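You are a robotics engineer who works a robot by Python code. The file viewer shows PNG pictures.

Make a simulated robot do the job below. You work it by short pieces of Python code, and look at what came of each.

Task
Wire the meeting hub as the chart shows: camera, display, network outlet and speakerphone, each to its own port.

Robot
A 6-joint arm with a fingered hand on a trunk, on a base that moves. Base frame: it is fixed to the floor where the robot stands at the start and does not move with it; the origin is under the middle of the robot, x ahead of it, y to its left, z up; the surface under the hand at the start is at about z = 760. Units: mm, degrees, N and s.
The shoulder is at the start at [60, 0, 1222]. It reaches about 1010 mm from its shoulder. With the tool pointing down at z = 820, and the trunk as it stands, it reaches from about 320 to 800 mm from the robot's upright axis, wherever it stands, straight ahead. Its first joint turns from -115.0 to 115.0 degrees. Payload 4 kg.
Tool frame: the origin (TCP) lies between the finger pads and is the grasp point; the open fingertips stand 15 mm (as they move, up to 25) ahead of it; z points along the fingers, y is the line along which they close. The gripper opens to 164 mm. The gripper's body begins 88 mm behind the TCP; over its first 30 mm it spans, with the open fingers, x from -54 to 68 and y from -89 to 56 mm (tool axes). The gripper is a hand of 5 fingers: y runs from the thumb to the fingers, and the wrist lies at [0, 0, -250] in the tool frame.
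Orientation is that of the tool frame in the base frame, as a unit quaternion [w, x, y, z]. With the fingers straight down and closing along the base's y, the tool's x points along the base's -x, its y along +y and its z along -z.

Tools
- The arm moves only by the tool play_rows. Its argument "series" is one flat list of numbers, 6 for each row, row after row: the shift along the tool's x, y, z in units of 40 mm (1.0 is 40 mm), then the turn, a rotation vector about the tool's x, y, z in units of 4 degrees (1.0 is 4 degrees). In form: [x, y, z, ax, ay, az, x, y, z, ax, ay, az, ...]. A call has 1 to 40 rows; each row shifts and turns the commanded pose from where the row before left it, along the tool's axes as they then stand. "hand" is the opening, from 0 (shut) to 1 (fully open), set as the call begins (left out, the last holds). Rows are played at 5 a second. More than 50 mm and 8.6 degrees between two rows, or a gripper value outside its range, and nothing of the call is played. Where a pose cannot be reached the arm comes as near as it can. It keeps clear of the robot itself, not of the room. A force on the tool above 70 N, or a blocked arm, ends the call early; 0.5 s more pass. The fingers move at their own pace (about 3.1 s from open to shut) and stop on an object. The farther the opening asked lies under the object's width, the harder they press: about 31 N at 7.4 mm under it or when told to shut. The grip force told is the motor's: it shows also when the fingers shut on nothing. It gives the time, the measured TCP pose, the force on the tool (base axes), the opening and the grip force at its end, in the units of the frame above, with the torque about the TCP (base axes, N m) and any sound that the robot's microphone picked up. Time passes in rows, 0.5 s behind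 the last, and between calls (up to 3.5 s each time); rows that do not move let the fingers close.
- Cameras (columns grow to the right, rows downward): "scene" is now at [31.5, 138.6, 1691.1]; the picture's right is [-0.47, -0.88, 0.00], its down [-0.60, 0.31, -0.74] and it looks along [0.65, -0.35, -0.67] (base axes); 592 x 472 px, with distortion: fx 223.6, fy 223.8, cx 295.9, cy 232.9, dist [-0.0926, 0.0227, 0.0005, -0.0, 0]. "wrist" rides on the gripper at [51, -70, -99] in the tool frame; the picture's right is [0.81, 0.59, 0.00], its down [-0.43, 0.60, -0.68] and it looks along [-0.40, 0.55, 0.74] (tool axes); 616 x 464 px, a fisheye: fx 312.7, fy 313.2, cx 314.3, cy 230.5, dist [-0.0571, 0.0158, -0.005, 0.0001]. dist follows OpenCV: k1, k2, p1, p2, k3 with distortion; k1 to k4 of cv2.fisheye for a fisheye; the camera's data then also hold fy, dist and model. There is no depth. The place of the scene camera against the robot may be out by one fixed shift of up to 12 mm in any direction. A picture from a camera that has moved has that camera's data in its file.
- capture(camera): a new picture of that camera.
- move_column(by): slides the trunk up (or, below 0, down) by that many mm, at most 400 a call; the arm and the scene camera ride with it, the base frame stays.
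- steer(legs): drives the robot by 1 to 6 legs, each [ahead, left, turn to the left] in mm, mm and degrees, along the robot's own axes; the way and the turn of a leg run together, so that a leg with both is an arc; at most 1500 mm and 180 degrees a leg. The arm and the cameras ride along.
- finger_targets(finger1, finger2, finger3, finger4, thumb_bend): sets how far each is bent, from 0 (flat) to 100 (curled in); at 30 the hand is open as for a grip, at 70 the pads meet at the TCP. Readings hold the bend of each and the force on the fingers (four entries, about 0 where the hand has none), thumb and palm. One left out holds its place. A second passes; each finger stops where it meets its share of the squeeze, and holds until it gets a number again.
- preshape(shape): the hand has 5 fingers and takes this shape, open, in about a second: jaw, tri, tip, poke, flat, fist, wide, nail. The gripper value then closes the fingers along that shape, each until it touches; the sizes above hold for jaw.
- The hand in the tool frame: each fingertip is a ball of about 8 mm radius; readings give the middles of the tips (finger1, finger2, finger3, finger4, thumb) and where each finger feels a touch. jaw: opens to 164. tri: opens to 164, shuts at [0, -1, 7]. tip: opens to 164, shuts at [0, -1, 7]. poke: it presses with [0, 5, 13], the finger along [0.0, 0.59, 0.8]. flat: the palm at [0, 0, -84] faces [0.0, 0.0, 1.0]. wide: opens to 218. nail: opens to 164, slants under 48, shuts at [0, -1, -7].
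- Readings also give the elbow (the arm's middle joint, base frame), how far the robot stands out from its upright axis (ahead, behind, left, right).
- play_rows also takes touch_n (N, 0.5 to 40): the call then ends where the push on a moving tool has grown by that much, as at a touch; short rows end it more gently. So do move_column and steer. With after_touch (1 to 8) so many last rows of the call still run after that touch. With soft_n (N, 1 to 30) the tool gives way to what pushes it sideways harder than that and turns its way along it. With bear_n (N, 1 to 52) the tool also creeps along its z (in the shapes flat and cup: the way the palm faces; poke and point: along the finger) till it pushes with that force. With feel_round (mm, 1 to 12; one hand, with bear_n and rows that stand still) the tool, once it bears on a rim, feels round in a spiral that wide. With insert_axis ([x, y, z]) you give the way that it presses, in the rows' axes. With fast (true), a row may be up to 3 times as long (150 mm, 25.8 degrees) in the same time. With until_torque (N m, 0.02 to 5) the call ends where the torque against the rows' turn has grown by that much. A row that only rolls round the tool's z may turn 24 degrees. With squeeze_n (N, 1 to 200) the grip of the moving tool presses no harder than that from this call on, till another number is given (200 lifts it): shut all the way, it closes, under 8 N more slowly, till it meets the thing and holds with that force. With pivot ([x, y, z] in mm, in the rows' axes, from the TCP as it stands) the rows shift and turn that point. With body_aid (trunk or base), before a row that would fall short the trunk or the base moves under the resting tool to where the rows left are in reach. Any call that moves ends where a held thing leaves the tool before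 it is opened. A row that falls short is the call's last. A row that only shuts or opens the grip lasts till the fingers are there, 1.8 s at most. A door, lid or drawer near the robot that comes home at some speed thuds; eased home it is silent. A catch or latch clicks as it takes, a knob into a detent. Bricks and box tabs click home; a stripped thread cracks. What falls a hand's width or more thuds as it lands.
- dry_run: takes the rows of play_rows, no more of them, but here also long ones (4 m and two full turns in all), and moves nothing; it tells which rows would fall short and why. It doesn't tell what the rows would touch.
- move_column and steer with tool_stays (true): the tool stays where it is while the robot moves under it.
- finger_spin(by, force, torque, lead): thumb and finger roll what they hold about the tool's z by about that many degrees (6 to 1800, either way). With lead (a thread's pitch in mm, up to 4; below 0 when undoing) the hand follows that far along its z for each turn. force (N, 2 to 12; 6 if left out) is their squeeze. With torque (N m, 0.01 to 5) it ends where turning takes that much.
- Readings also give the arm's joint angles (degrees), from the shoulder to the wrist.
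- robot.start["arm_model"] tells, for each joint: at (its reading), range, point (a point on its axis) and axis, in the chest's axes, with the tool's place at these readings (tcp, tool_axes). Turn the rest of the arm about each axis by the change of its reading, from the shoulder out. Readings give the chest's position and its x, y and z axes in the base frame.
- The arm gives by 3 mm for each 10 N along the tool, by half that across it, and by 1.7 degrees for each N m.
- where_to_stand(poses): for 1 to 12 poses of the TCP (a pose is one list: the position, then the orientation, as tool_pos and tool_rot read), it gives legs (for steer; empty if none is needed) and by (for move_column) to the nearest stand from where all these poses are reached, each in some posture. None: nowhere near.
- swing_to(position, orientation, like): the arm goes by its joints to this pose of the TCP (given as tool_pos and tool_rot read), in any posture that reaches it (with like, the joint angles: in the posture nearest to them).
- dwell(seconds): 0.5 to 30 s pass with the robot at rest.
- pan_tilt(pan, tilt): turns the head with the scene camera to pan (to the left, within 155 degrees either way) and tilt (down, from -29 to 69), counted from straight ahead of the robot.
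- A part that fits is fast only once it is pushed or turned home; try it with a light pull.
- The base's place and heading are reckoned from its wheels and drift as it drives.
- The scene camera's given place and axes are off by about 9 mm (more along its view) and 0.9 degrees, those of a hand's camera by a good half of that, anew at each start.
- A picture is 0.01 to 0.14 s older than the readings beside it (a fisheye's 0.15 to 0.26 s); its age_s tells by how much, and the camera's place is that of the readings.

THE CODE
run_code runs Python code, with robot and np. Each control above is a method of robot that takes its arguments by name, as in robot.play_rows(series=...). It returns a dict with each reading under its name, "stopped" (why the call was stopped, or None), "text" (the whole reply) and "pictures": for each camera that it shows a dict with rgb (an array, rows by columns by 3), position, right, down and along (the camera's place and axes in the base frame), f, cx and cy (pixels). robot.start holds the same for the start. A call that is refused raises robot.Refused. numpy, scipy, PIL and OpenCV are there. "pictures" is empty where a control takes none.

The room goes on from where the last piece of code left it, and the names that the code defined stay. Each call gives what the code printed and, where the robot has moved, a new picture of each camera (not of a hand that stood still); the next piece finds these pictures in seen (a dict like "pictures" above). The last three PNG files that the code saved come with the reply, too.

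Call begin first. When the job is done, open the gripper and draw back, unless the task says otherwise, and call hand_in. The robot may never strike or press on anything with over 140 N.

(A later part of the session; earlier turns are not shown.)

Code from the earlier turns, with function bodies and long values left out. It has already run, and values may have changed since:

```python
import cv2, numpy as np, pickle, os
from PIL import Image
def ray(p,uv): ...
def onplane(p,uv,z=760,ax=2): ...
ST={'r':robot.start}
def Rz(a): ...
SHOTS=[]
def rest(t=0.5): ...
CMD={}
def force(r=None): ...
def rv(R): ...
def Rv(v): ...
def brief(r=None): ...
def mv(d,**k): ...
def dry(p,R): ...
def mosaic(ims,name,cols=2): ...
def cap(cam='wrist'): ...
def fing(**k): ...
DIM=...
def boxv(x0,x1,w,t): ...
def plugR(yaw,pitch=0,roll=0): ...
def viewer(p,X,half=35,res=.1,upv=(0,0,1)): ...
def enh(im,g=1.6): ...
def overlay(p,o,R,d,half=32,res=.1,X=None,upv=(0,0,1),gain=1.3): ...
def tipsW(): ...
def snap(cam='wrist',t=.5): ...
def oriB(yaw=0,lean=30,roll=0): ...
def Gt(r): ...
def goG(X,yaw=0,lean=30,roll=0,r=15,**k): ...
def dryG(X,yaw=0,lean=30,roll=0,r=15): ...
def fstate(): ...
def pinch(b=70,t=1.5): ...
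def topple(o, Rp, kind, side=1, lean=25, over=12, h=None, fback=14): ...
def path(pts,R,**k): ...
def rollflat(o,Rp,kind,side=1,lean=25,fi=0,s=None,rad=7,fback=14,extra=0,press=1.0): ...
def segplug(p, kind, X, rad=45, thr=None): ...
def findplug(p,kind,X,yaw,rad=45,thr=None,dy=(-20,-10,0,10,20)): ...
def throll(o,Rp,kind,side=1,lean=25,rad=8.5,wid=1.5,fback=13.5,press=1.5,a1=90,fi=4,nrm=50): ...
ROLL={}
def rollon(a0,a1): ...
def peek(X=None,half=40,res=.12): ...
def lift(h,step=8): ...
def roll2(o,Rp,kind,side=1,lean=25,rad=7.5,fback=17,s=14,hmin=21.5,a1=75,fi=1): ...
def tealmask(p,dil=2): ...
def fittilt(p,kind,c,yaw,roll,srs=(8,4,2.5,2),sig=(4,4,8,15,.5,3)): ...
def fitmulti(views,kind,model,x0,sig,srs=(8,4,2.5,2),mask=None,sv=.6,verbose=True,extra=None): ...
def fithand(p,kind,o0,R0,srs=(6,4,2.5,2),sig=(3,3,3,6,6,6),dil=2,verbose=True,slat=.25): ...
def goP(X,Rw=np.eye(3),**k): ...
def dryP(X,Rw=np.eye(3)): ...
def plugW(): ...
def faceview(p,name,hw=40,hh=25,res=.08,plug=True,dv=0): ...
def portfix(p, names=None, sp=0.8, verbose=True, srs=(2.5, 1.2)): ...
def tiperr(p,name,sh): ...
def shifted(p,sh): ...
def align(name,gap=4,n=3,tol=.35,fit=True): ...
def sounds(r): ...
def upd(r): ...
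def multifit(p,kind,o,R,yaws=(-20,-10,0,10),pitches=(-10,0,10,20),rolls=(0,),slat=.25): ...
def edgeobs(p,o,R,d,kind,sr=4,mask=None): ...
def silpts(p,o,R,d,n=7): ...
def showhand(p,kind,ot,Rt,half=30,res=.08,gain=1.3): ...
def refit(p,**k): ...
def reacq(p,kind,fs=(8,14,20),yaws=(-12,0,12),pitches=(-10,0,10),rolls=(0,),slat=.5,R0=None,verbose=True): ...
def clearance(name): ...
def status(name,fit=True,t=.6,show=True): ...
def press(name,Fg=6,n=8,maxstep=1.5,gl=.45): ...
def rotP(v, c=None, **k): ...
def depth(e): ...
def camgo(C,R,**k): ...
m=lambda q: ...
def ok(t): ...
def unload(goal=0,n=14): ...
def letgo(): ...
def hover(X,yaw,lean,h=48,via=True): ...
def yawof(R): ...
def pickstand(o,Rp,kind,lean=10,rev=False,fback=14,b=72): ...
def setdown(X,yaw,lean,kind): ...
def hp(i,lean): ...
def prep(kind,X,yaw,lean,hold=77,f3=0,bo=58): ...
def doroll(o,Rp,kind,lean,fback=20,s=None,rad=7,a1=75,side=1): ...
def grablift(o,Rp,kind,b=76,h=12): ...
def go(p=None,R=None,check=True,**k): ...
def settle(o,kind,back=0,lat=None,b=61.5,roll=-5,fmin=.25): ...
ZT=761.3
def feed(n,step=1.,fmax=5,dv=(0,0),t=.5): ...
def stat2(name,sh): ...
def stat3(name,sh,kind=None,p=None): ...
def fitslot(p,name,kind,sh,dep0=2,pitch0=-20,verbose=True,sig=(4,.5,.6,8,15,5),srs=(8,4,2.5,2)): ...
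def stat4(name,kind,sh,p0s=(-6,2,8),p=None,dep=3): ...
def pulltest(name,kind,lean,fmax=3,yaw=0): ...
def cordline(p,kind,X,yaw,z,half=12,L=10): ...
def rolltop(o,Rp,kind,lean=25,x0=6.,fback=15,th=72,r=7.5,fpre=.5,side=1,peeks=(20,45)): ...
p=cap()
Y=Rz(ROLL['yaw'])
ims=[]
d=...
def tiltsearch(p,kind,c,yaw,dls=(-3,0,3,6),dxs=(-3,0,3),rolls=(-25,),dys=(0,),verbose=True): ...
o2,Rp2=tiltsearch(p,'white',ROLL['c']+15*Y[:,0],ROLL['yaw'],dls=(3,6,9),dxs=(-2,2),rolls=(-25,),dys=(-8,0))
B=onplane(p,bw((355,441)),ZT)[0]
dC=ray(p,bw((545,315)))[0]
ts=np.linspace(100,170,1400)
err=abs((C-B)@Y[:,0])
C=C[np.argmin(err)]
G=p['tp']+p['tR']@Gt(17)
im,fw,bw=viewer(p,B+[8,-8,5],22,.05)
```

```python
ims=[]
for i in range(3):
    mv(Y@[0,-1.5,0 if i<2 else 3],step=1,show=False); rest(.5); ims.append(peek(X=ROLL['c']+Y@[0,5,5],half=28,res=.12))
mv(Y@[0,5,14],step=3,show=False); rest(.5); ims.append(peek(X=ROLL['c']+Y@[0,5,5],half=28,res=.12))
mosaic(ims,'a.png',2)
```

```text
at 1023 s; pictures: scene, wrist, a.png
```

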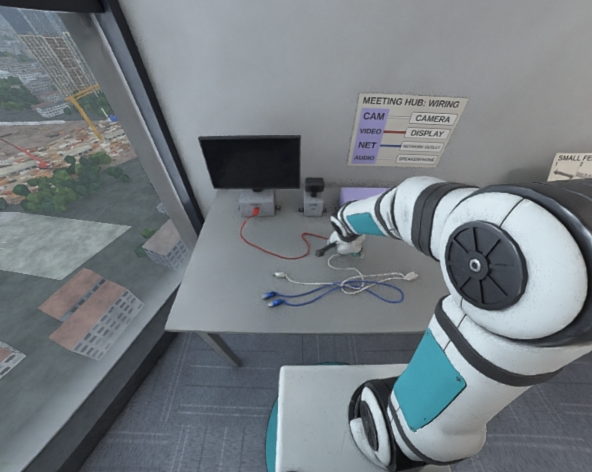

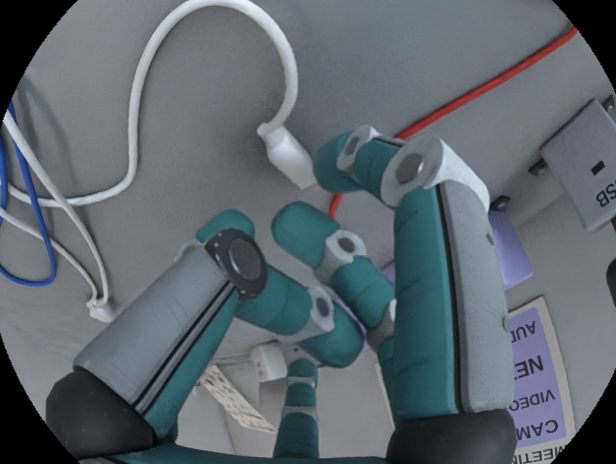

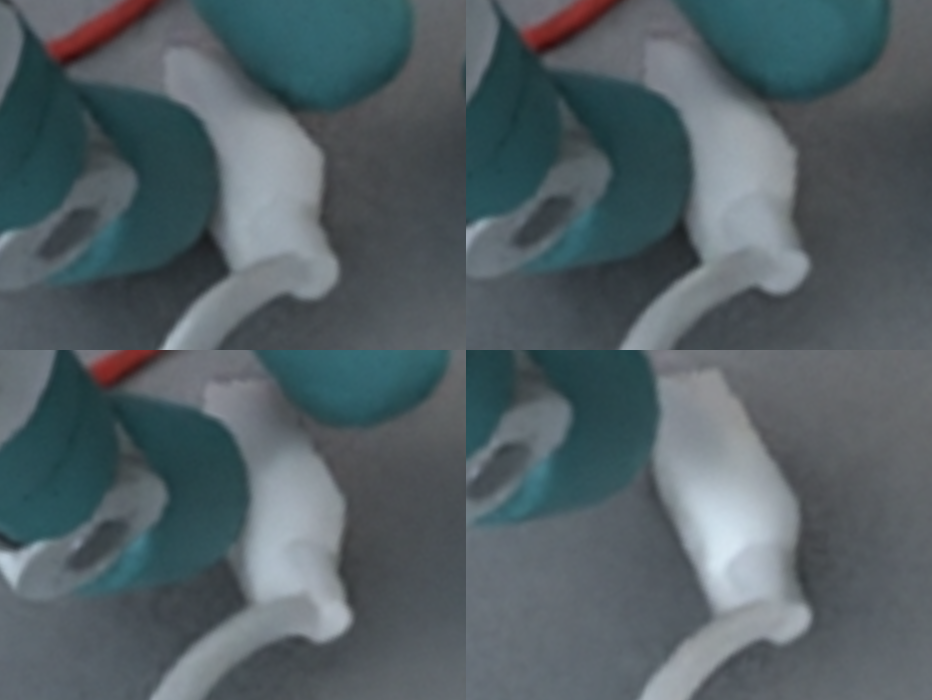

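```python
def standsearch(p,kind,X,yaw,rad=30):
    o,Rp,d=findplug(p,kind,X,yaw,rad=rad); y=yawof(Rp); out=[]; tm=tealmask(p,2)
    m=lambda q:[(np.array([q[0],q[1],q[3]+d['W']/2]),plugR(q[2],0,90),d)]
    for dx in (-4,0,2.5,5):
        f=o+Rp@[dx,0,0]
        q,_=fitmulti([p],kind,m,[f[0],f[1],y,ZT],[3,3,5,.4],srs=(3,2),sv=.01,mask=tm,verbose=False)
        ob=edgeobs(p,*m(q)[0],kind,1.0,tm); V=boxv(-d['L'],0,d['W'],d['T'])
        sc=sum(min(w[5],30)*(3 if (w[0]&4 and w[1]&4) else 1) for w in ob); out.append((sc,len(ob),q))
    out.sort(key=lambda a:-a[0]); print([(round(a[0]),a[1],a[2][:3].round(1).tolist()) for a in out])
    return m(out[0][2])[0][:2]
goG([698,205,ZT+42],-20,25,step=6,show=False); p=snap()
o,Rp=standsearch(p,'white',[700,203],-25)
Image.fromarray(overlay(p,o,Rp,DIM['white'],28,.08)).save('a.png')
```

```text
white front [703.  192.9] yaw -35.7 table 761.7 n 35
[(1278, 35, [707.2, 189.9, -34.8]), (1252, 34, [706.9, 190.2, -35.1]), (911, 25, [703.0, 192.9, -35.6]), (679, 19, [701.5, 193.8, -36.2])]
at 1024 s; pictures: scene, wrist, a.png
```

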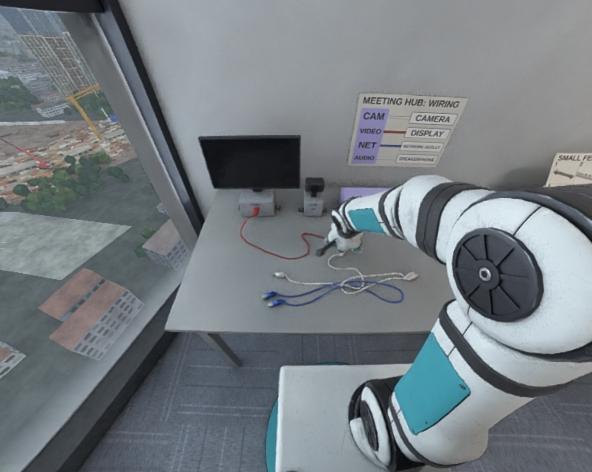

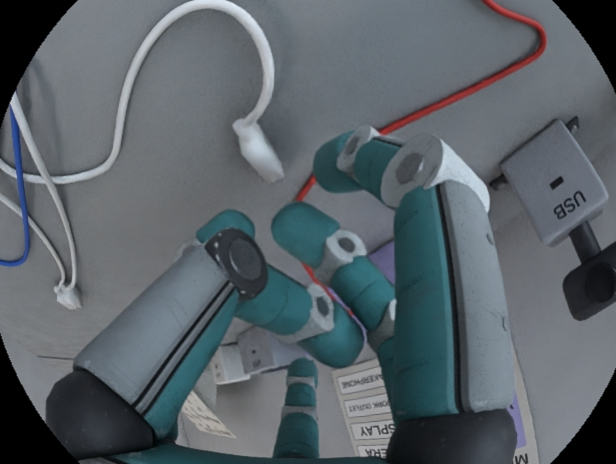

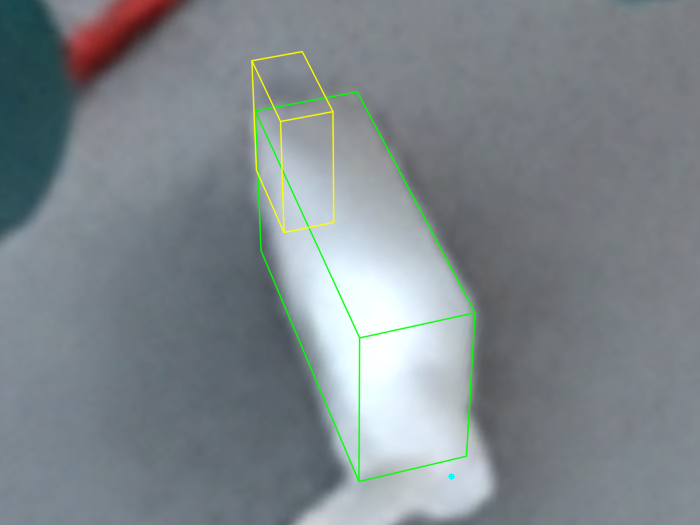

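```python
def rolltop(o,Rp,kind,lean=25,x0=7.,fback=15,th=75,r=7.5,fpre=.4,pre=1.,side=1,peeks=(15,30,50),hend=None):
    d=DIM[kind]; T=d['T']; Hh=d['W']; yaw=yawof(Rp); e=-side*Rz(yaw)[:,1]; R=oriB(yaw,lean)
    t=np.array(ST['r']['fingertips'])[1].copy(); piv=o+Rp@[-fback,0,0]+e*T/2; piv[2]=ZT
    th1=(T-x0)/r
    def cen(a):
        a=np.radians(a); c,s=np.cos(a),np.sin(a)
        if a<=th1: x,z=-(x0+r*a),Hh+r; return np.array([x*c+z*s,-x*s+z*c])
        return np.array([-T*c+Hh*s+r*np.sin(th1),T*s+Hh*c+r*np.cos(th1)])
    P=lambda q: piv+e*q[0]+np.array([0,0,q[1]])-R@t
    go(P(cen(0)+[0,14]),R,show=False); go(P(cen(0)+[0,3.7]),R,step=3,show=False); rest()
    for i in range(14):
        ff=ST['r']['finger forces']
        if ff[1]>fpre or force()[2]>1.3: break
        mv([0,0,-.5],step=1,show=False); rest(.5)
    mv([0,0,-pre],step=1,show=False); rr=rest(.5)
    off=CMD['p']-P(cen(0)); print('touch offset',off.round(1),'ff',rr['finger forces'][:4],'F',force().round(1),rr.get('touch'))
    ROLL.update(P=lambda q:P(q)+off,cen=cen,R=R,c=piv+e*Hh/2,yaw=yaw,e=e,lean=lean)
    ims=[peek(half=28,res=.12)]; a0=0
    for a1 in list(peeks)+[th]:
        path([ROLL['P'](cen(a)) for a in np.linspace(a0,a1,max(2,int((a1-a0)/5)+1))[1:]],R); rr=rest(.5); a0=a1
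        print(a1,'ff',rr['finger forces'][:4],'F',force().round(1),'h',(tipsW()[[0,1,3],2]-ZT).round(1)); ims.append(peek(half=28,res=.12))
    return ims
ims=rolltop(o,Rp,'white',fback=16)
p=cap(); Y=Rz(ROLL['yaw'])
o2,Rp2=tiltsearch(p,'white',ROLL['c']+16*Y[:,0],ROLL['yaw'],dls=(-4,0,4),dxs=(-2,2),rolls=(-15,),dys=(0,))
ims.append(overlay(p,o2,Rp2,DIM['white'],28,.12))
mosaic(ims,'b.png',3)
```

```text
touch offset [0.  0.  2.2] ff [0.0, 4.1, 0.1, 0.0] F [0.9 0.6 3.8] [None, [-2.9, -7.1, 7.5], None, None, None]
15 ff [0.0, 0.2, 0.0, 0.1] F [-0.   0.1 -0.1] h [15.1 24.3 14.1]
30 ff [0.0, 1.8, 0.0, 0.0] F [0.  0.3 1. ] h [15.9 24.2 14.9]
50 ff [0.1, 2.1, 0.0, 0.0] F [-0.5 -0.2  1.7] h [17.2 25.7 16.2]
75 ff [0.2, 0.1, 0.0, 0.1] F [ 0.2  0.1 -0.1] h [11.5 19.9 10.3]
front [698.7 180.6] yaw,roll,table,pitch [-53.1 -18.5 761.4   0.4] n 7 front rel. grasp [15.3  3.9 -4.6]
at 1037 s; pictures: scene, wrist, b.png
```

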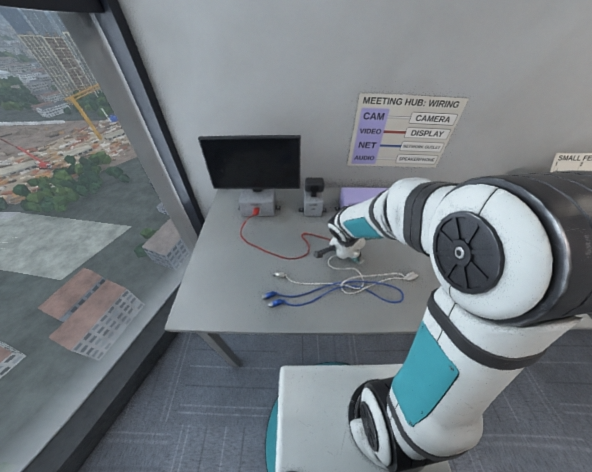

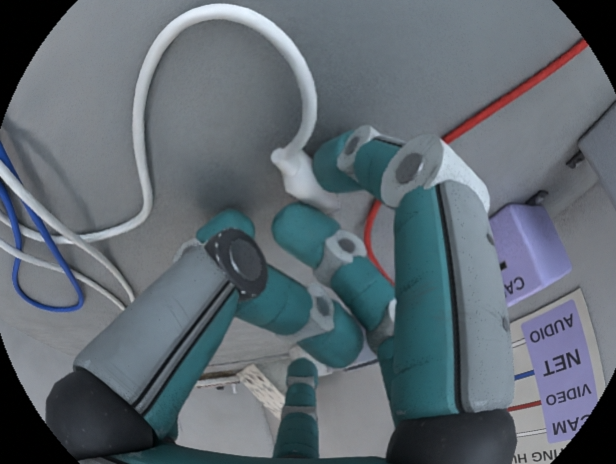

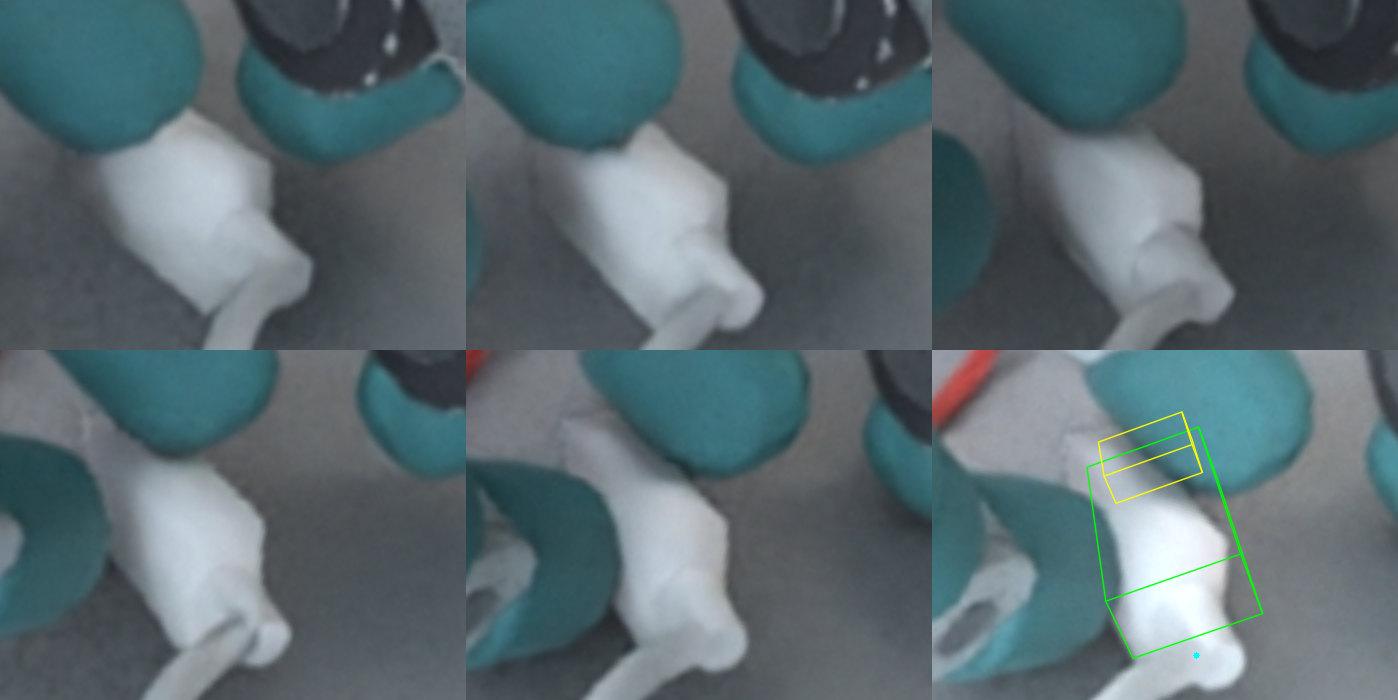

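```python
lift(25); fing(finger1=59,finger4=59,finger2=73); rest(1)
goG([692,190,ZT+42],-30,12,step=6,astep=3,show=False); p=snap()
o,Rp=standsearch(p,'white',[694,192],-35)
Image.fromarray(overlay(p,o,Rp,DIM['white'],28,.08)).save('a.png')
print(np.array(ST['r']['fingertips'])); print([[hp(i,l).round(1).tolist() for i in (0,1,2,3)] for l in (0,25)])
print(dryG([694,192,ZT+10],yawof(Rp),0))
```

```text
white front [702.5 187. ] yaw -40.0 table 761.9 n 56
[(1914, 53, [702.6, 186.9, -40.1]), (1883, 52, [702.6, 187.0, -40.0]), (906, 31, [700.1, 189.1, -39.8]), (813, 33, [706.2, 183.8, -40.1])]
[[ 28.4 -10.3   7.4]
 [  0.4   1.7   1.4]
 [-69.2  95.5 -10.9]
 [-29.7  -9.7   7. ]
 [ -0.7  27.5 -39.6]]
[[[-5.0, 28.4, -0.4], [7.0, 0.4, 5.6], [100.8, -69.2, 17.9], [-4.4, -29.7, 0.0]], [[-4.4, 28.4, -2.5], [3.9, 0.4, 8.0], [83.7, -69.2, 58.8], [-4.0, -29.7, -1.9]]]
every row is in reach
at 1042 s; pictures: scene, wrist, a.png
```

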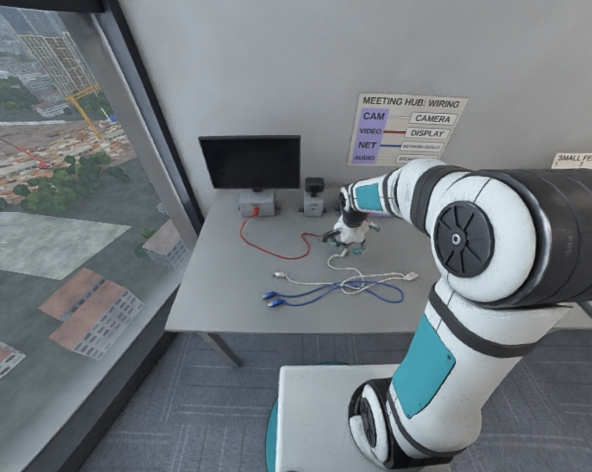

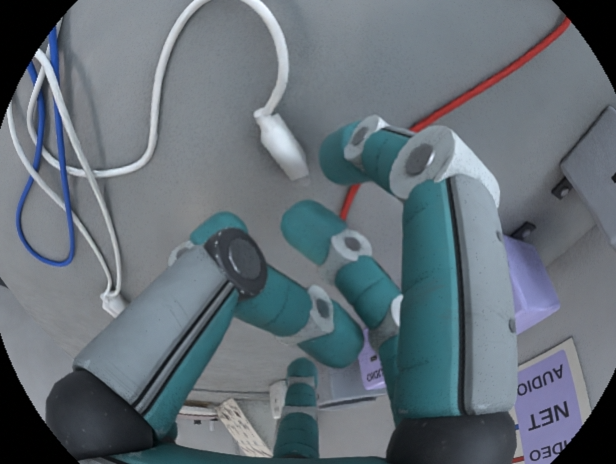

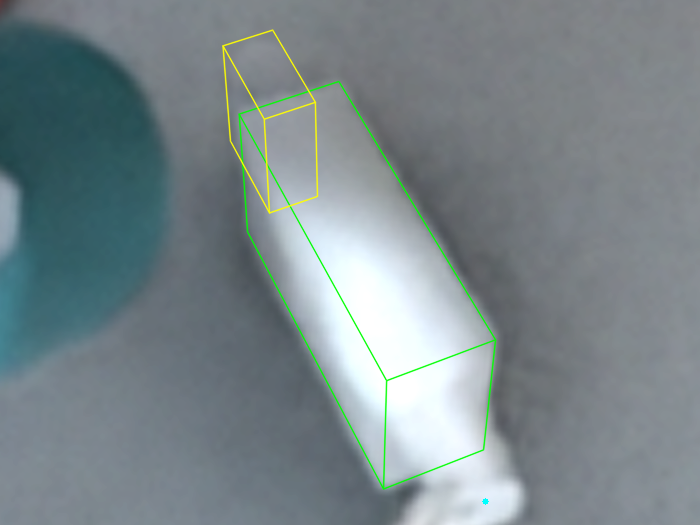

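```python
fing(finger2=71.5); rest(1); print(np.array(ST['r']['fingertips'])[1])
def rollside(o,Rp,kind,lean=0,s=12.5,fback=18,rad0=7.5,rad1=9.3,steps=(10,25,45),side=1,hmin=13):
    d=DIM[kind]; T=d['T']; W=d['W']; yaw=yawof(Rp); e=-side*Rz(yaw)[:,1]; R=oriB(yaw,lean)
    t=np.array(ST['r']['fingertips'])[1].copy(); piv=o+Rp@[-fback,0,0]+e*T/2; piv[2]=ZT
    def cen(a):
        c,sn=np.cos(np.radians(a)),np.sin(np.radians(a)); rr=T+rad0+(rad1-rad0)*sn**2
        return np.array([-rr*c+s*sn,max(hmin,rr*sn+s*c)])
    P=lambda q: piv+e*q[0]+np.array([0,0,q[1]])-R@t
    ROLL.update(P=P,cen=cen,R=R,c=piv+e*W/2,yaw=yaw,e=e,lean=lean,a=0)
    go(P(cen(0)+[-3.5,22]),R,astep=4,show=False); go(P(cen(0)+[-3.5,0]),R,step=4,show=False); rr=rest()
    print('start ff',rr['finger forces'][:4],force().round(1),(tipsW()[:4,2]-ZT).round(1)); ims=[peek(half=28,res=.12)]
    go(P(cen(0)),R,step=1.5,show=False)
    return ims+rollmore(steps)
def rollmore(steps):
    ims=[]
    for a1 in steps:
        a0=ROLL['a']; path([ROLL['P'](ROLL['cen'](a)) for a in np.linspace(a0,a1,max(2,int((a1-a0)/5)+1))[1:]],ROLL['R']); rr=rest(.5); ROLL['a']=a1
        print(a1,'ff',rr['finger forces'][:4],'F',force().round(1),'h',(tipsW()[[0,1,3],2]-ZT).round(1)); ims.append(peek(half=28,res=.12))
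    return ims
ims=rollside(o,Rp,'white',steps=(10,25,40))
mosaic(ims,'a.png',2)
```

```text
[3.2 5.4 5.3]
start ff [0.0, 0.0, 0.1, 0.0] [0.1 0.3 0. ] [11.5 13.6 29.9 12. ]
10 ff [0.0, 0.1, 0.0, 0.0] F [-0.4  0.1 -0.2] h [14.  16.1 14.5]
25 ff [0.0, 0.1, 0.1, 0.0] F [0.2 0.2 0.1] h [16.7 18.8 17.2]
40 ff [0.0, 0.1, 0.1, 0.0] F [-0.2  0.2 -0.1] h [20.5 22.9 21. ]
at 1052 s; pictures: scene, wrist, a.png
```

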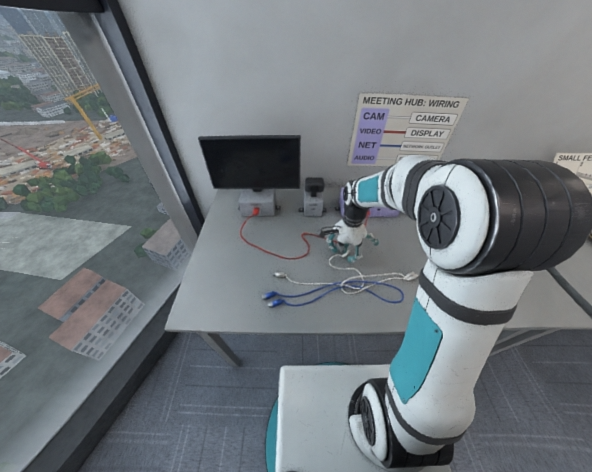

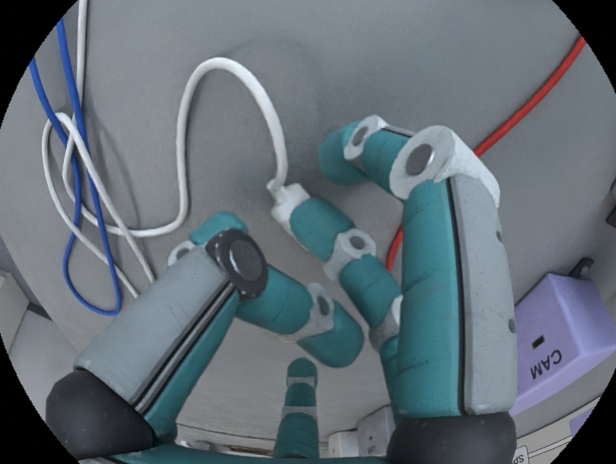

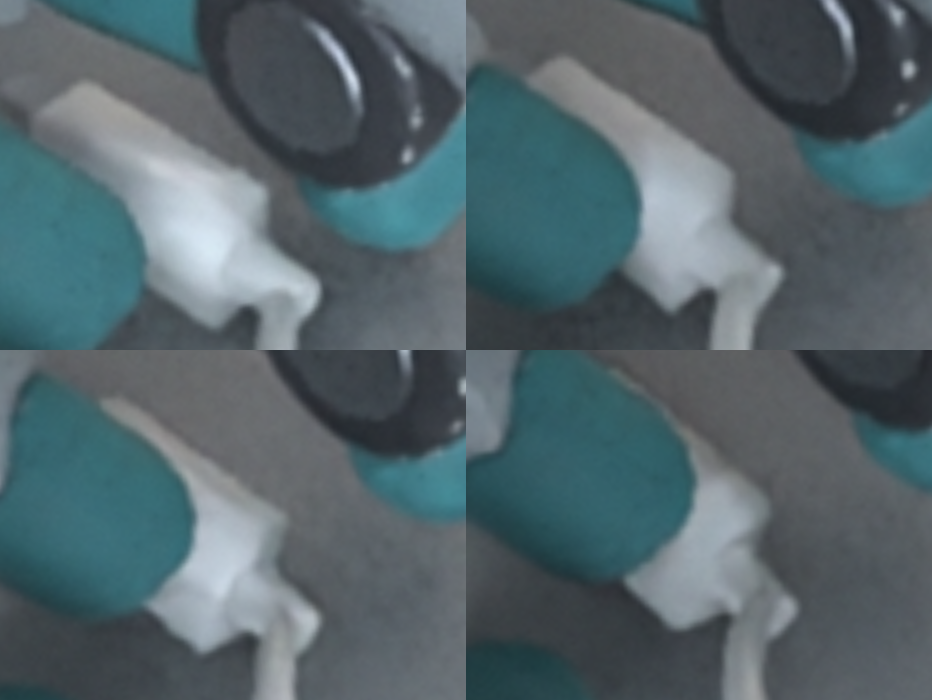

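```python
Y=Rz(ROLL['yaw']); ims=[]
for s_ in (SHOTS[-4],SHOTS[-2],SHOTS[-1]):
    o2,Rp2=tiltsearch(s_,'white',o,ROLL['yaw'],dls=(0,-3,-6),dxs=(0,),rolls=(-90,-70,-50),dys=(0,))
    print('   rel start',((o2-o)@Y).round(1))
    ims.append(overlay(s_,o2,Rp2,DIM['white'],24,.08))
mosaic(ims,'a.png',3)
```

```text
front [701.2 188. ] yaw,roll,table,pitch [-41.7 -87.6 761.7  -2.1] n 34 front rel. grasp [ 28.1 -12.4  -3.8]
   rel start [-1.8 -0.1  0. ]
front [699.6 184.1] yaw,roll,table,pitch [-42.7 -69.  762.2  -2.6] n 28 front rel. grasp [27.9 -5.7 -7.6]
   rel start [-0.5 -4.1  1.4]
front [698.1 180.5] yaw,roll,table,pitch [-42.2 -64.7 761.6  -1.7] n 17 front rel. grasp [ 30.1  -4.8 -11.9]
   rel start [ 0.7 -7.8  0.9]
at 1052 s; pictures: a.png
```

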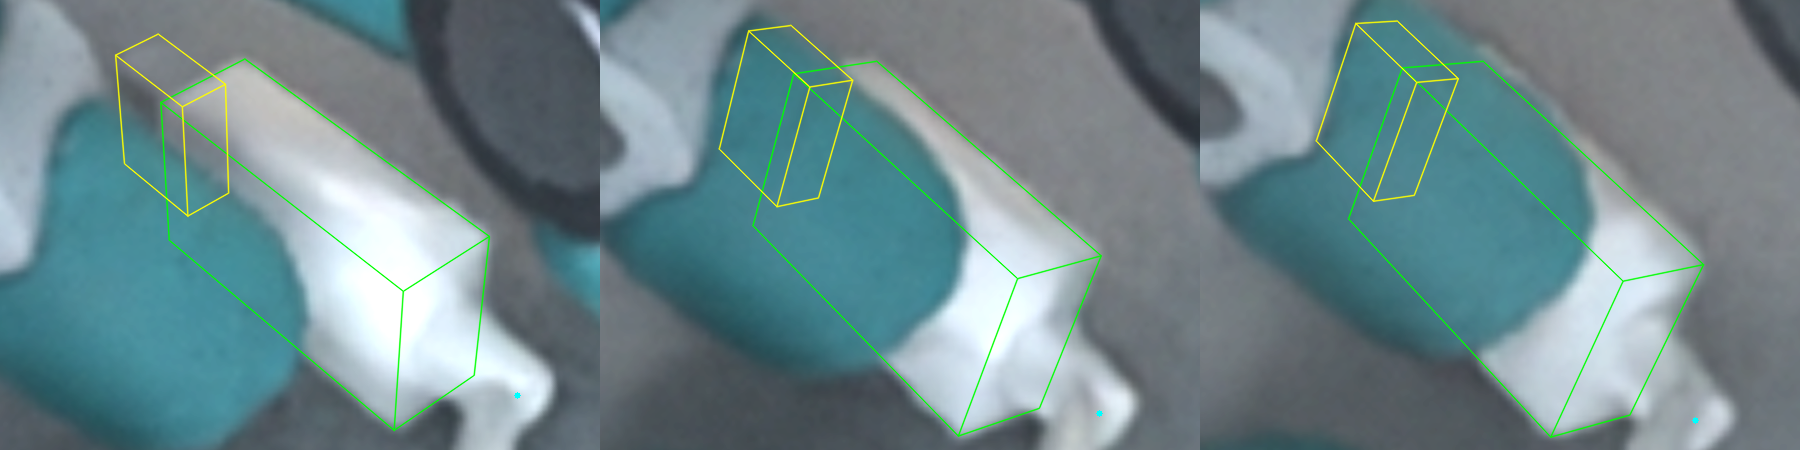

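```python
ims=rollmore((55,70,82))
ims2=[]
for s_ in (SHOTS[-3],SHOTS[-1]):
    o2,Rp2=tiltsearch(s_,'white',o,ROLL['yaw'],dls=(-9,-12,-15),dxs=(0,),rolls=(-45,-25,-8),dys=(0,))
    print('   rel start',((o2-o)@Y).round(1))
    ims.append(overlay(s_,o2,Rp2,DIM['white'],28,.12))
mosaic(ims,'a.png',3); print(((tipsW()-o2)@Y).round(1))
```

```text
55 ff [0.0, 0.1, 0.0, 0.1] F [0.2 0.3 0.1] h [19.3 21.2 19.8]
70 ff [0.0, 0.0, 0.0, 0.0] F [-0.2  0.1  0. ] h [20.5 22.4 21. ]
82 ff [0.0, 0.2, 0.0, 0.0] F [ 0.1 -0.1 -0.3] h [18.  19.9 18.5]
front [691.5 175.2] yaw,roll,table,pitch [-51.3 -65.  762.   -2.1] n 28 front rel. grasp [ 28.2  -6.7 -10.3]
   rel start [ -0.9 -16.1   1.3]
front [696.6 180.4] yaw,roll,table,pitch [-41.  -13.2 761.3  -0. ] n 5 front rel. grasp [ 29.5   9.5 -12.5]
   rel start [-0.3 -8.9 -2.2]
[[-34.5  19.   12. ]
 [-19.6  -6.   13.9]
 [ 71.1 -78.8  30.4]
 [-34.  -39.1  12.5]
 [  3.3 -10.1  59. ]]
at 1057 s; pictures: scene, wrist, a.png
```

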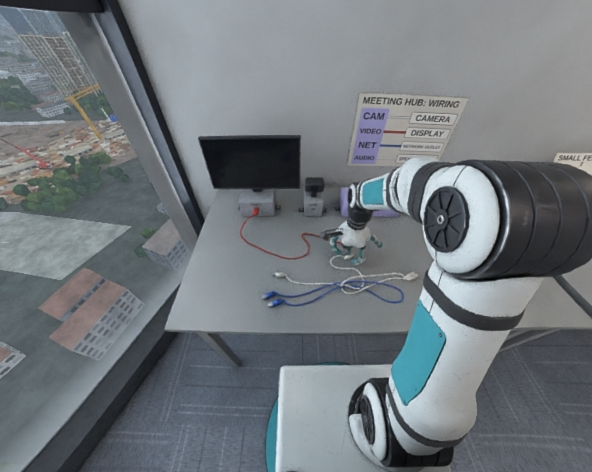

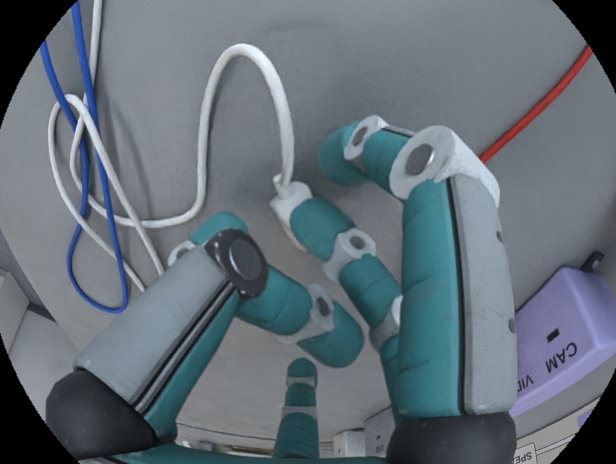

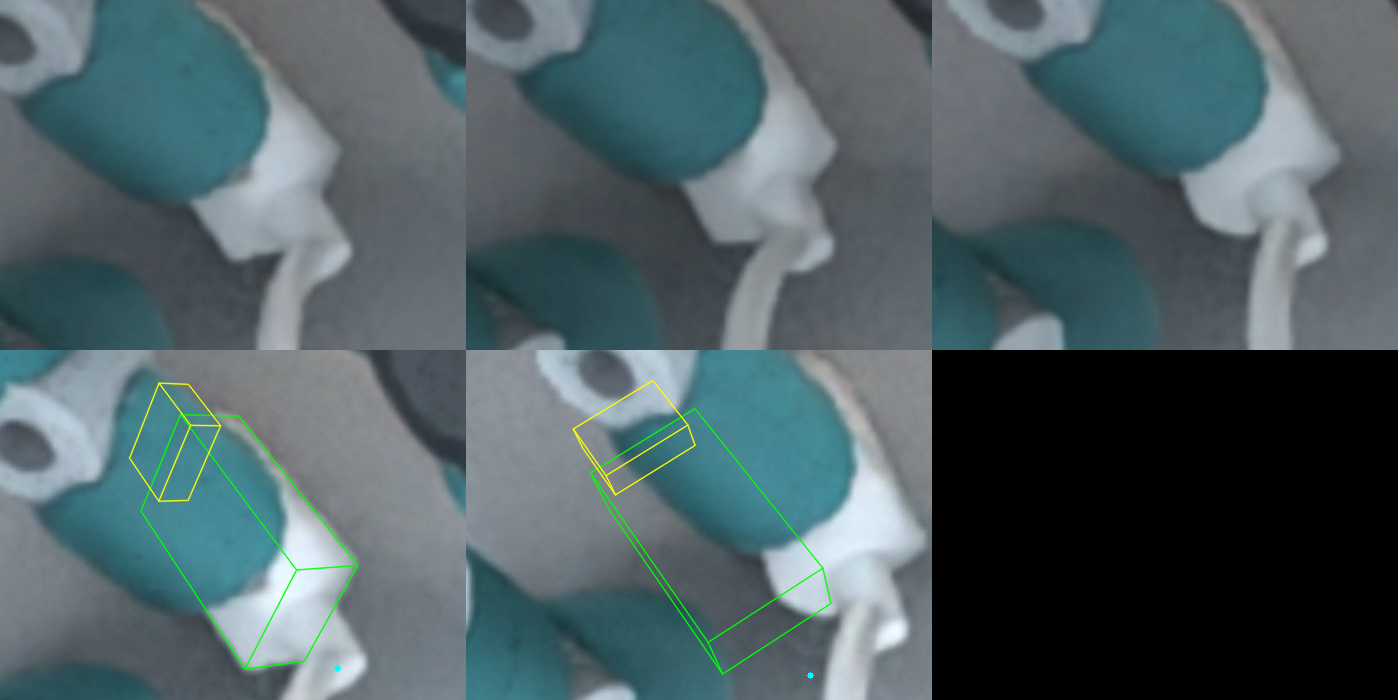

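```python
p=SHOTS[-1]
o2,Rp2=tiltsearch(p,'white',o,ROLL['yaw'],dls=(-18,-21,-24),dxs=(0,),rolls=(-50,-30,-12),dys=(-8,-16))
print(((tipsW()-o2)@Rz(yawof(Rp2))).round(1),(tipsW()[:,2]-ZT).round(1))
Image.fromarray(overlay(p,o2,Rp2,DIM['white'],28,.07)).save('a.png')
```

```text
front [683.4 167.7] yaw,roll,table,pitch [-57.6 -44.9 761.4   0.2] n 25 front rel. grasp [27.6 -8.7 -9.8]
[[-42.2  25.6   9.3]
 [-20.5   6.4  11.3]
 [ 87.9 -35.9  27.7]
 [-24.3 -29.6   9.8]
 [  2.5   9.2  56.3]] [18.  19.9 36.4 18.5 65. ]
at 1057 s; pictures: a.png
```

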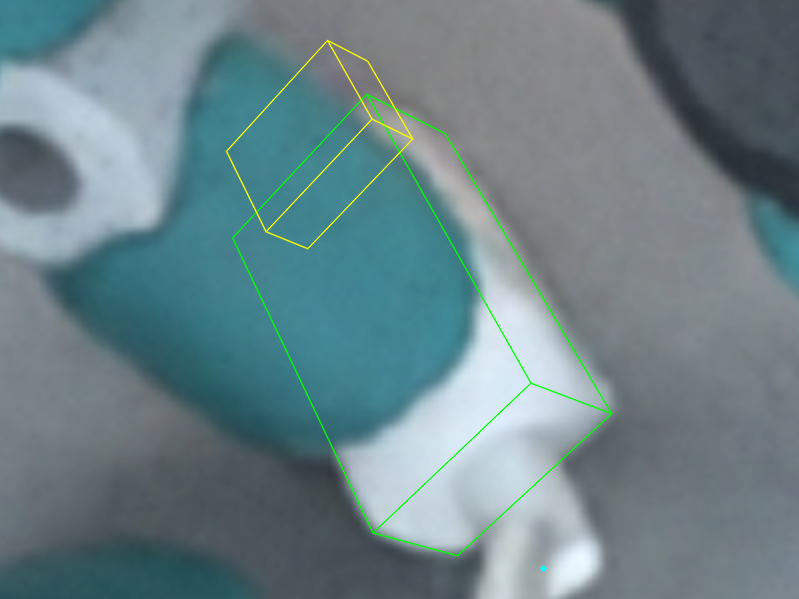

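```python
y2=yawof(Rp2); Y2=Rz(y2); ims=[]
for dl,dz in ((2.5,-.7),(2.5,-.3),(2.4,-.4),(2.4,-.7)):
    mv(Y2@[0,-dl,dz],step=1,show=False); rr=rest(.5); print('ff',rr['finger forces'][:4],'F',force().round(1),'h',(tipsW()[[0,1,3],2]-ZT).round(1)); ims.append(peek(X=o2+Y2@[-14,-5,0],half=28,res=.12))
p=SHOTS[-1]
o3,Rp3=tiltsearch(p,'white',o2,y2,dls=(-3,-6,-9),dxs=(0,),rolls=(-25,-5),dys=(0,-8))
print(((tipsW()-o3)@Rz(yawof(Rp3))).round(1))
ims.append(overlay(p,o3,Rp3,DIM['white'],28,.12)); mosaic(ims,'a.png',3)
```

```text
ff [0.1, 0.1, 0.1, 0.1] F [0.2 0.  0. ] h [15.9 17.8 16.4]
ff [0.1, 0.2, 0.0, 0.0] F [ 0.4 -0.3  0.1] h [16.8 19.6 17.3]
ff [0.1, 0.2, 0.0, 0.0] F [ 0.3  0.3 -0.2] h [17.9 21.2 18.4]
ff [0.0, 0.1, 0.0, 0.0] F [0.4 0.1 0.5] h [15.6 18.2 16.1]
front [680.5 167.2] yaw,roll,table,pitch [-54.7  -2.8 761.7  -1.9] n 17 front rel. grasp [ 28.5   6.2 -10.9]
[[-40.8  21.5  10.5]
 [-19.8   0.4  13.1]
 [ 86.1 -46.6  28.9]
 [-25.7 -34.6  11. ]
 [  3.1   2.9  57.5]]
at 1063 s; pictures: scene, wrist, a.png
```

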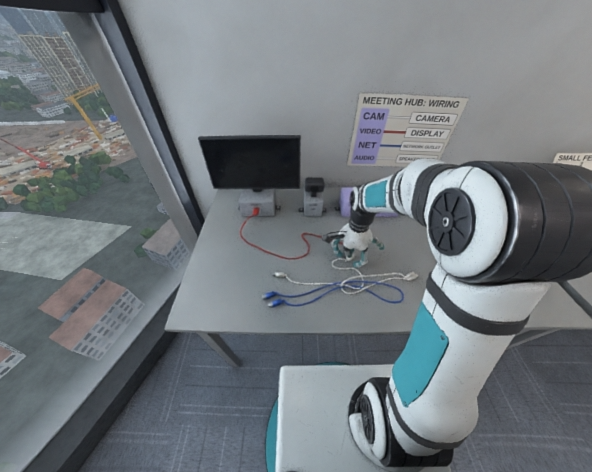

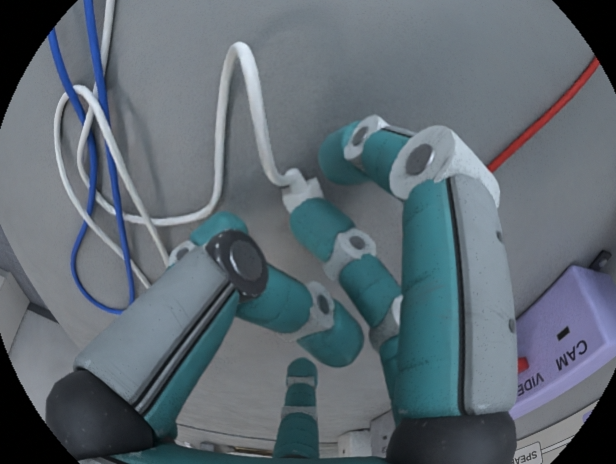

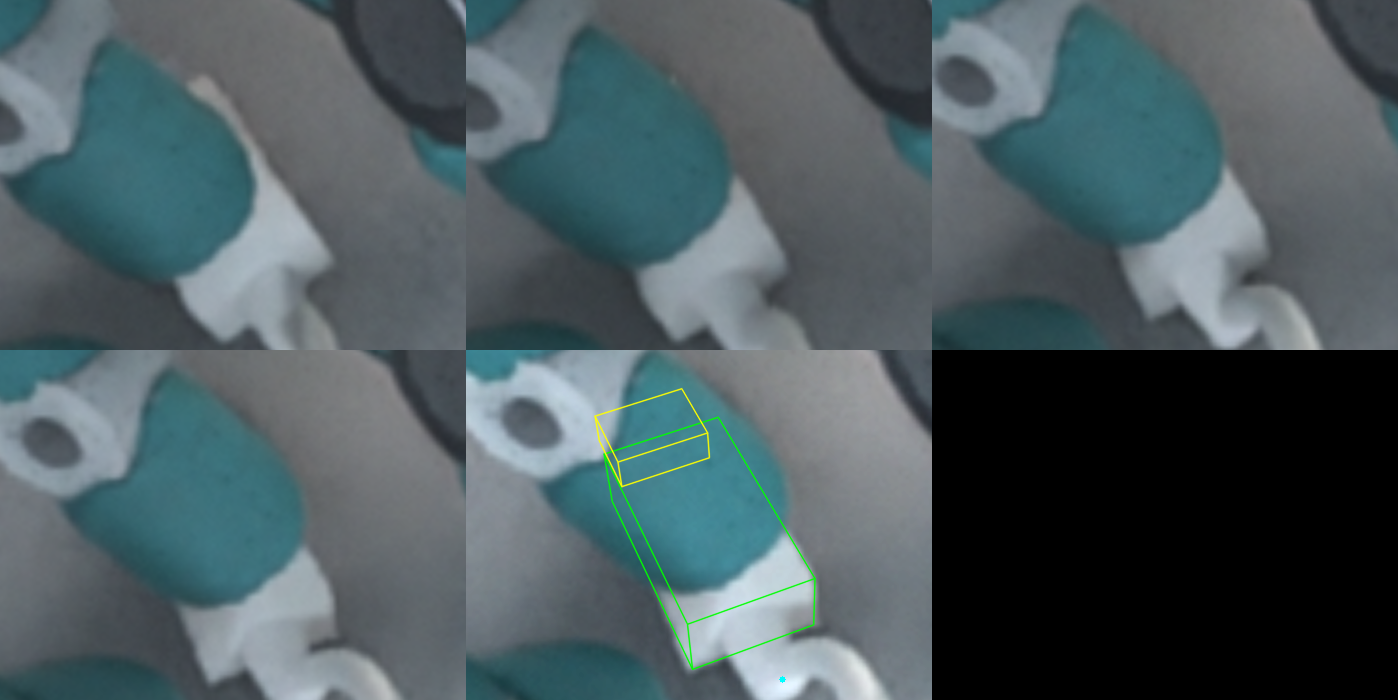

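```python
K2=np.array([-1.1,-1.45,-1.58])
def morph(yaw1,lean1,b0,b1,shift,n=6,yaw0=None,lean0=None):
    yaw0=ROLL['yaw'] if yaw0 is None else yaw0; lean0=ROLL['lean'] if lean0 is None else lean0
    t0=np.array([-1.4,-.4,-.2])+K2*(b0-75); R0=CMD['R'].copy(); T0=CMD['p']+R0@t0; dR=rv(oriB(yaw1,lean1)@R0.T)
    ok(dry(T0+shift-oriB(yaw1,lean1)@(t0+K2*(b1-b0)),oriB(yaw1,lean1)))
    for k in range(1,n+1):
        f=k/n; b=b0+(b1-b0)*f
        if b1!=b0: fing(finger2=b)
        R=Rv(dR*f)@R0; go(T0+np.array(shift)*f-R@(t0+K2*(b-b0)),R,step=3,astep=2,show=False,check=False); rr=rest(.5)
        print(k,'ff',rr['finger forces'][:4],'F',force().round(1),'h',(tipsW()[[0,1,3],2]-ZT).round(1))
    ROLL.update(yaw=yaw1,lean=lean1,R=oriB(yaw1,lean1))
y3=yawof(Rp3); Y3=Rz(y3)
fing(finger1=61,finger4=61)
morph(y3,25,71.5,75,Y3@[4.5,-1.5,.5])
p=cap()
o4,Rp4=tiltsearch(p,'white',o3,y3,dls=(-3,0,3),dxs=(0,3),rolls=(-12,),dys=(0,))
print(((tipsW()-o4)@Rz(yawof(Rp4))).round(1)); brief()
Image.fromarray(overlay(p,o4,Rp4,DIM['white'],28,.07)).save('a.png')
```

```text
1 ff [0.0, 0.1, 0.0, 0.0] F [-0.2 -0.4  0.4] h [15.4 19.  14.8]
2 ff [0.0, 0.1, 0.1, 0.0] F [-0.2  0.1  0. ] h [14.  18.9 13.5]
3 ff [0.0, 0.2, 0.1, 0.1] F [0.2 0.4 0.4] h [13.  19.1 12.4]
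4 ff [0.0, 0.2, 0.1, 0.0] F [-0.1  0.3  0.2] h [11.8 18.5 11.2]
5 ff [0.0, 0.1, 0.0, 0.0] F [0.2 0.1 0.2] h [10.6 18.3  9.8]
6 ff [0.0, 0.1, 0.1, 0.0] F [-0.3  0.1  0.2] h [ 9.5 17.3  8.4]
front [676.7 167. ] yaw,roll,table,pitch [-65.9  -5.4 761.7   1.2] n 17 front rel. grasp [15.3 -2.5 -3.6]
[[-22.9  24.5   3.5]
 [-14.4  -1.4  11.3]
 [ 80.1 -52.5  62.1]
 [-13.3 -25.8   2.4]
 [ -5.2   0.8  59.6]]
t 1078.8 pos [671.  179.4 779.5] dcmd [-2.1  1.2  0.3] [ 0.2  0.3 -0.4] F [-0.3  0.1  0.2] w 48.7 J [-11  11   0 127 -39  38  96]  []
at 1079 s; pictures: scene, wrist, a.png
```

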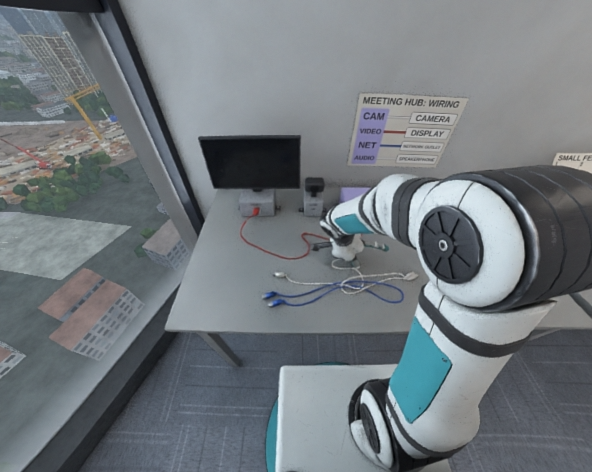

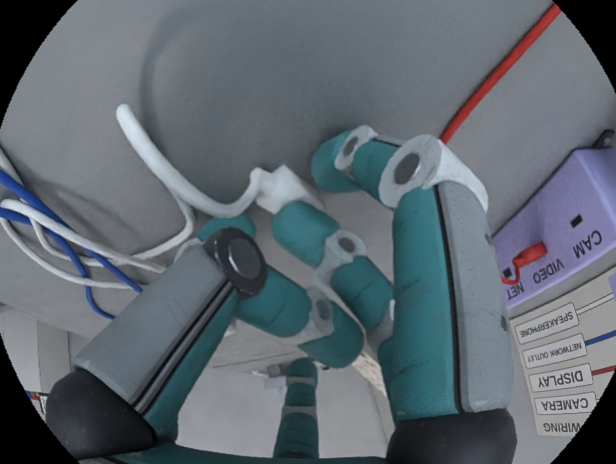

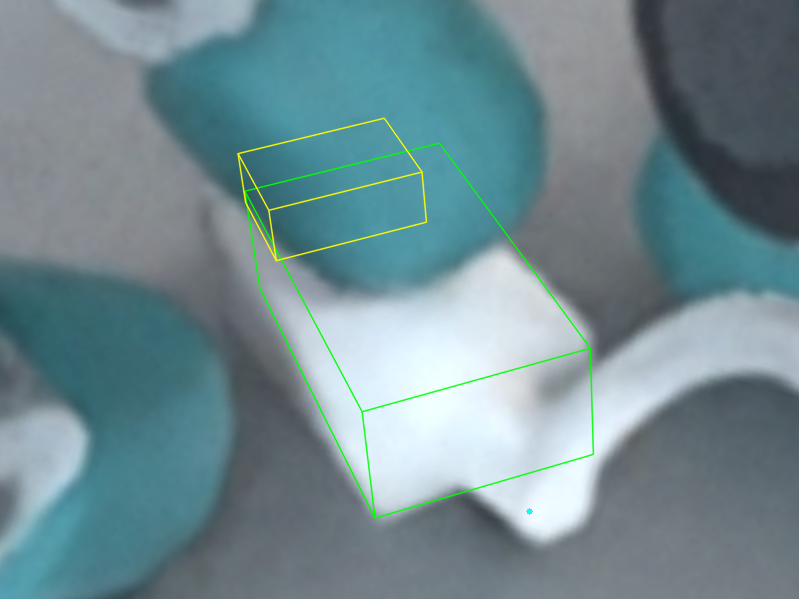

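```python
def graze(n=8,dz=.5):
    for i in range(n):
        ff=ST['r']['finger forces']
        if max(ff[0],ff[3])>.3 or force()[2]>1.2: break
        mv([0,0,-dz],step=1,show=False); rest(.5)
    print('graze',i,ST['r']['finger forces'][:4],force().round(1),(tipsW()[[0,1,3],2]-ZT).round(1))
fing(finger1=63.5,finger4=63.5); rest(.5); graze()
pinch(71,1.2); print(force().round(1),(tipsW()[[0,1,3],2]-ZT).round(1))
p=cap(); im,fw,_=viewer(p,o4+Rp4@[-14,0,0],28,.07); Image.fromarray(enh(im,1.3)).save('a.png')
```

```text
graze 4 [0.0, 2.2, 0.1, 0.1] [-0.2 -0.2  1.7] [10.  17.9  9.3]
tips [13.5 -2.6 10.1] [-12.6  -2.9  10.2] sep 26.1 bend [65.0, 75.0, 2.0, 65.0, 100.0] ff [7.6, 0.0, 0.0, 7.7, 0.0, 0.1] touch [[8.4, -3.4, 12.3], None, None, [-8.6, -3.2, 12.0], None]
[-1.5  1.8  6.4] [ 9.2 20.2  9. ]
at 1086 s; pictures: scene, wrist, a.png
```

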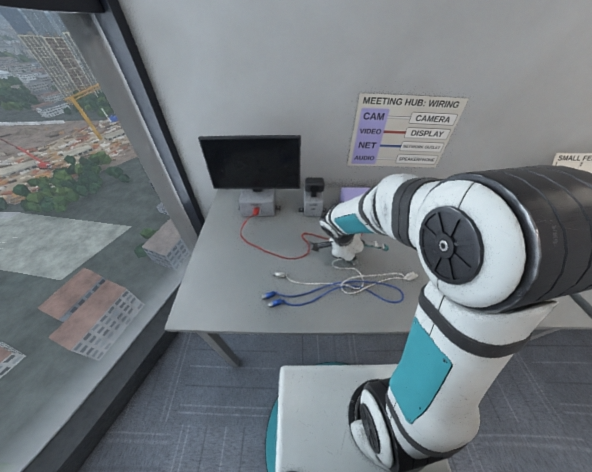

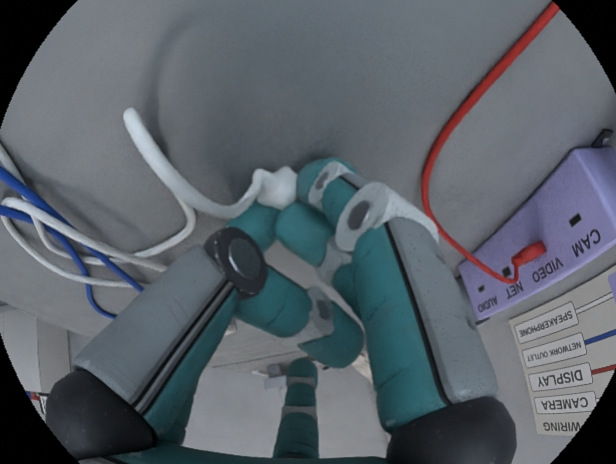

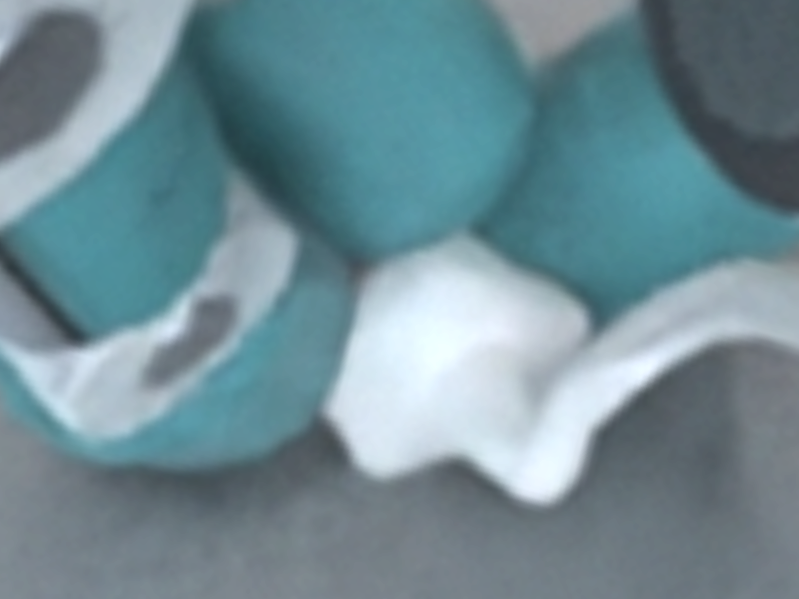

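```python
mv([0,0,5],step=.7,show=False); rest(.5); fstate()
mv([0,0,7],step=1.5,show=False); rest(.5); fstate()
p1=cap()
fing(finger2=88); rest(1.5); p=snap(); fstate()
Xc=p['tp']+p['tR']@np.array([0,-3,13])
mosaic([enh(viewer(q_,Xc,28,.07)[0],1.3) for q_ in (p1,p)],'a.png')
```

```text
tips [11.8 -2.7 10.4] [-11.   -2.9   9.9] sep 22.8 bend [66.0, 74.0, 2.0, 67.0, 99.0] ff [3.9, 0.0, 0.1, 4.4, 0.0, 0.0] touch [[7.9, -5.1, 13.2], None, None, [-6.7, -4.2, 12.7], None]
t 1089.8 pos [673.1 178.6 787.2] dcmd [0. 0. 0.] [0. 0. 0.] F [1.3 0.3 2.2] w 45.0 J [-11  10   0 127 -38  38  94] STOP: stopped in row 3: the held thing left the tool; the commanded pose is now the measured one []
tips [ 9.5 -6.2 10.7] [-9.4 -5.8 10.1] sep 18.9 bend [66.0, 75.0, 2.0, 66.0, 98.0] ff [4.6, 0.0, 0.0, 5.2, 0.1, 0.1] touch [[7.2, -8.0, 15.4], None, None, [-6.8, -7.9, 15.1], None]
tips [ 6.4 -4.6 11.6] [-10.1  -5.8  10.4] sep 16.6 bend [67.0, 86.0, 2.0, 66.0, 100.0] ff [6.0, 0.0, 0.0, 6.1, 0.0, 0.1] touch [[7.1, -10.1, 19.2], None, None, [-9.7, -10.6, 19.8], None]
at 1094 s; pictures: scene, wrist, a.png
```

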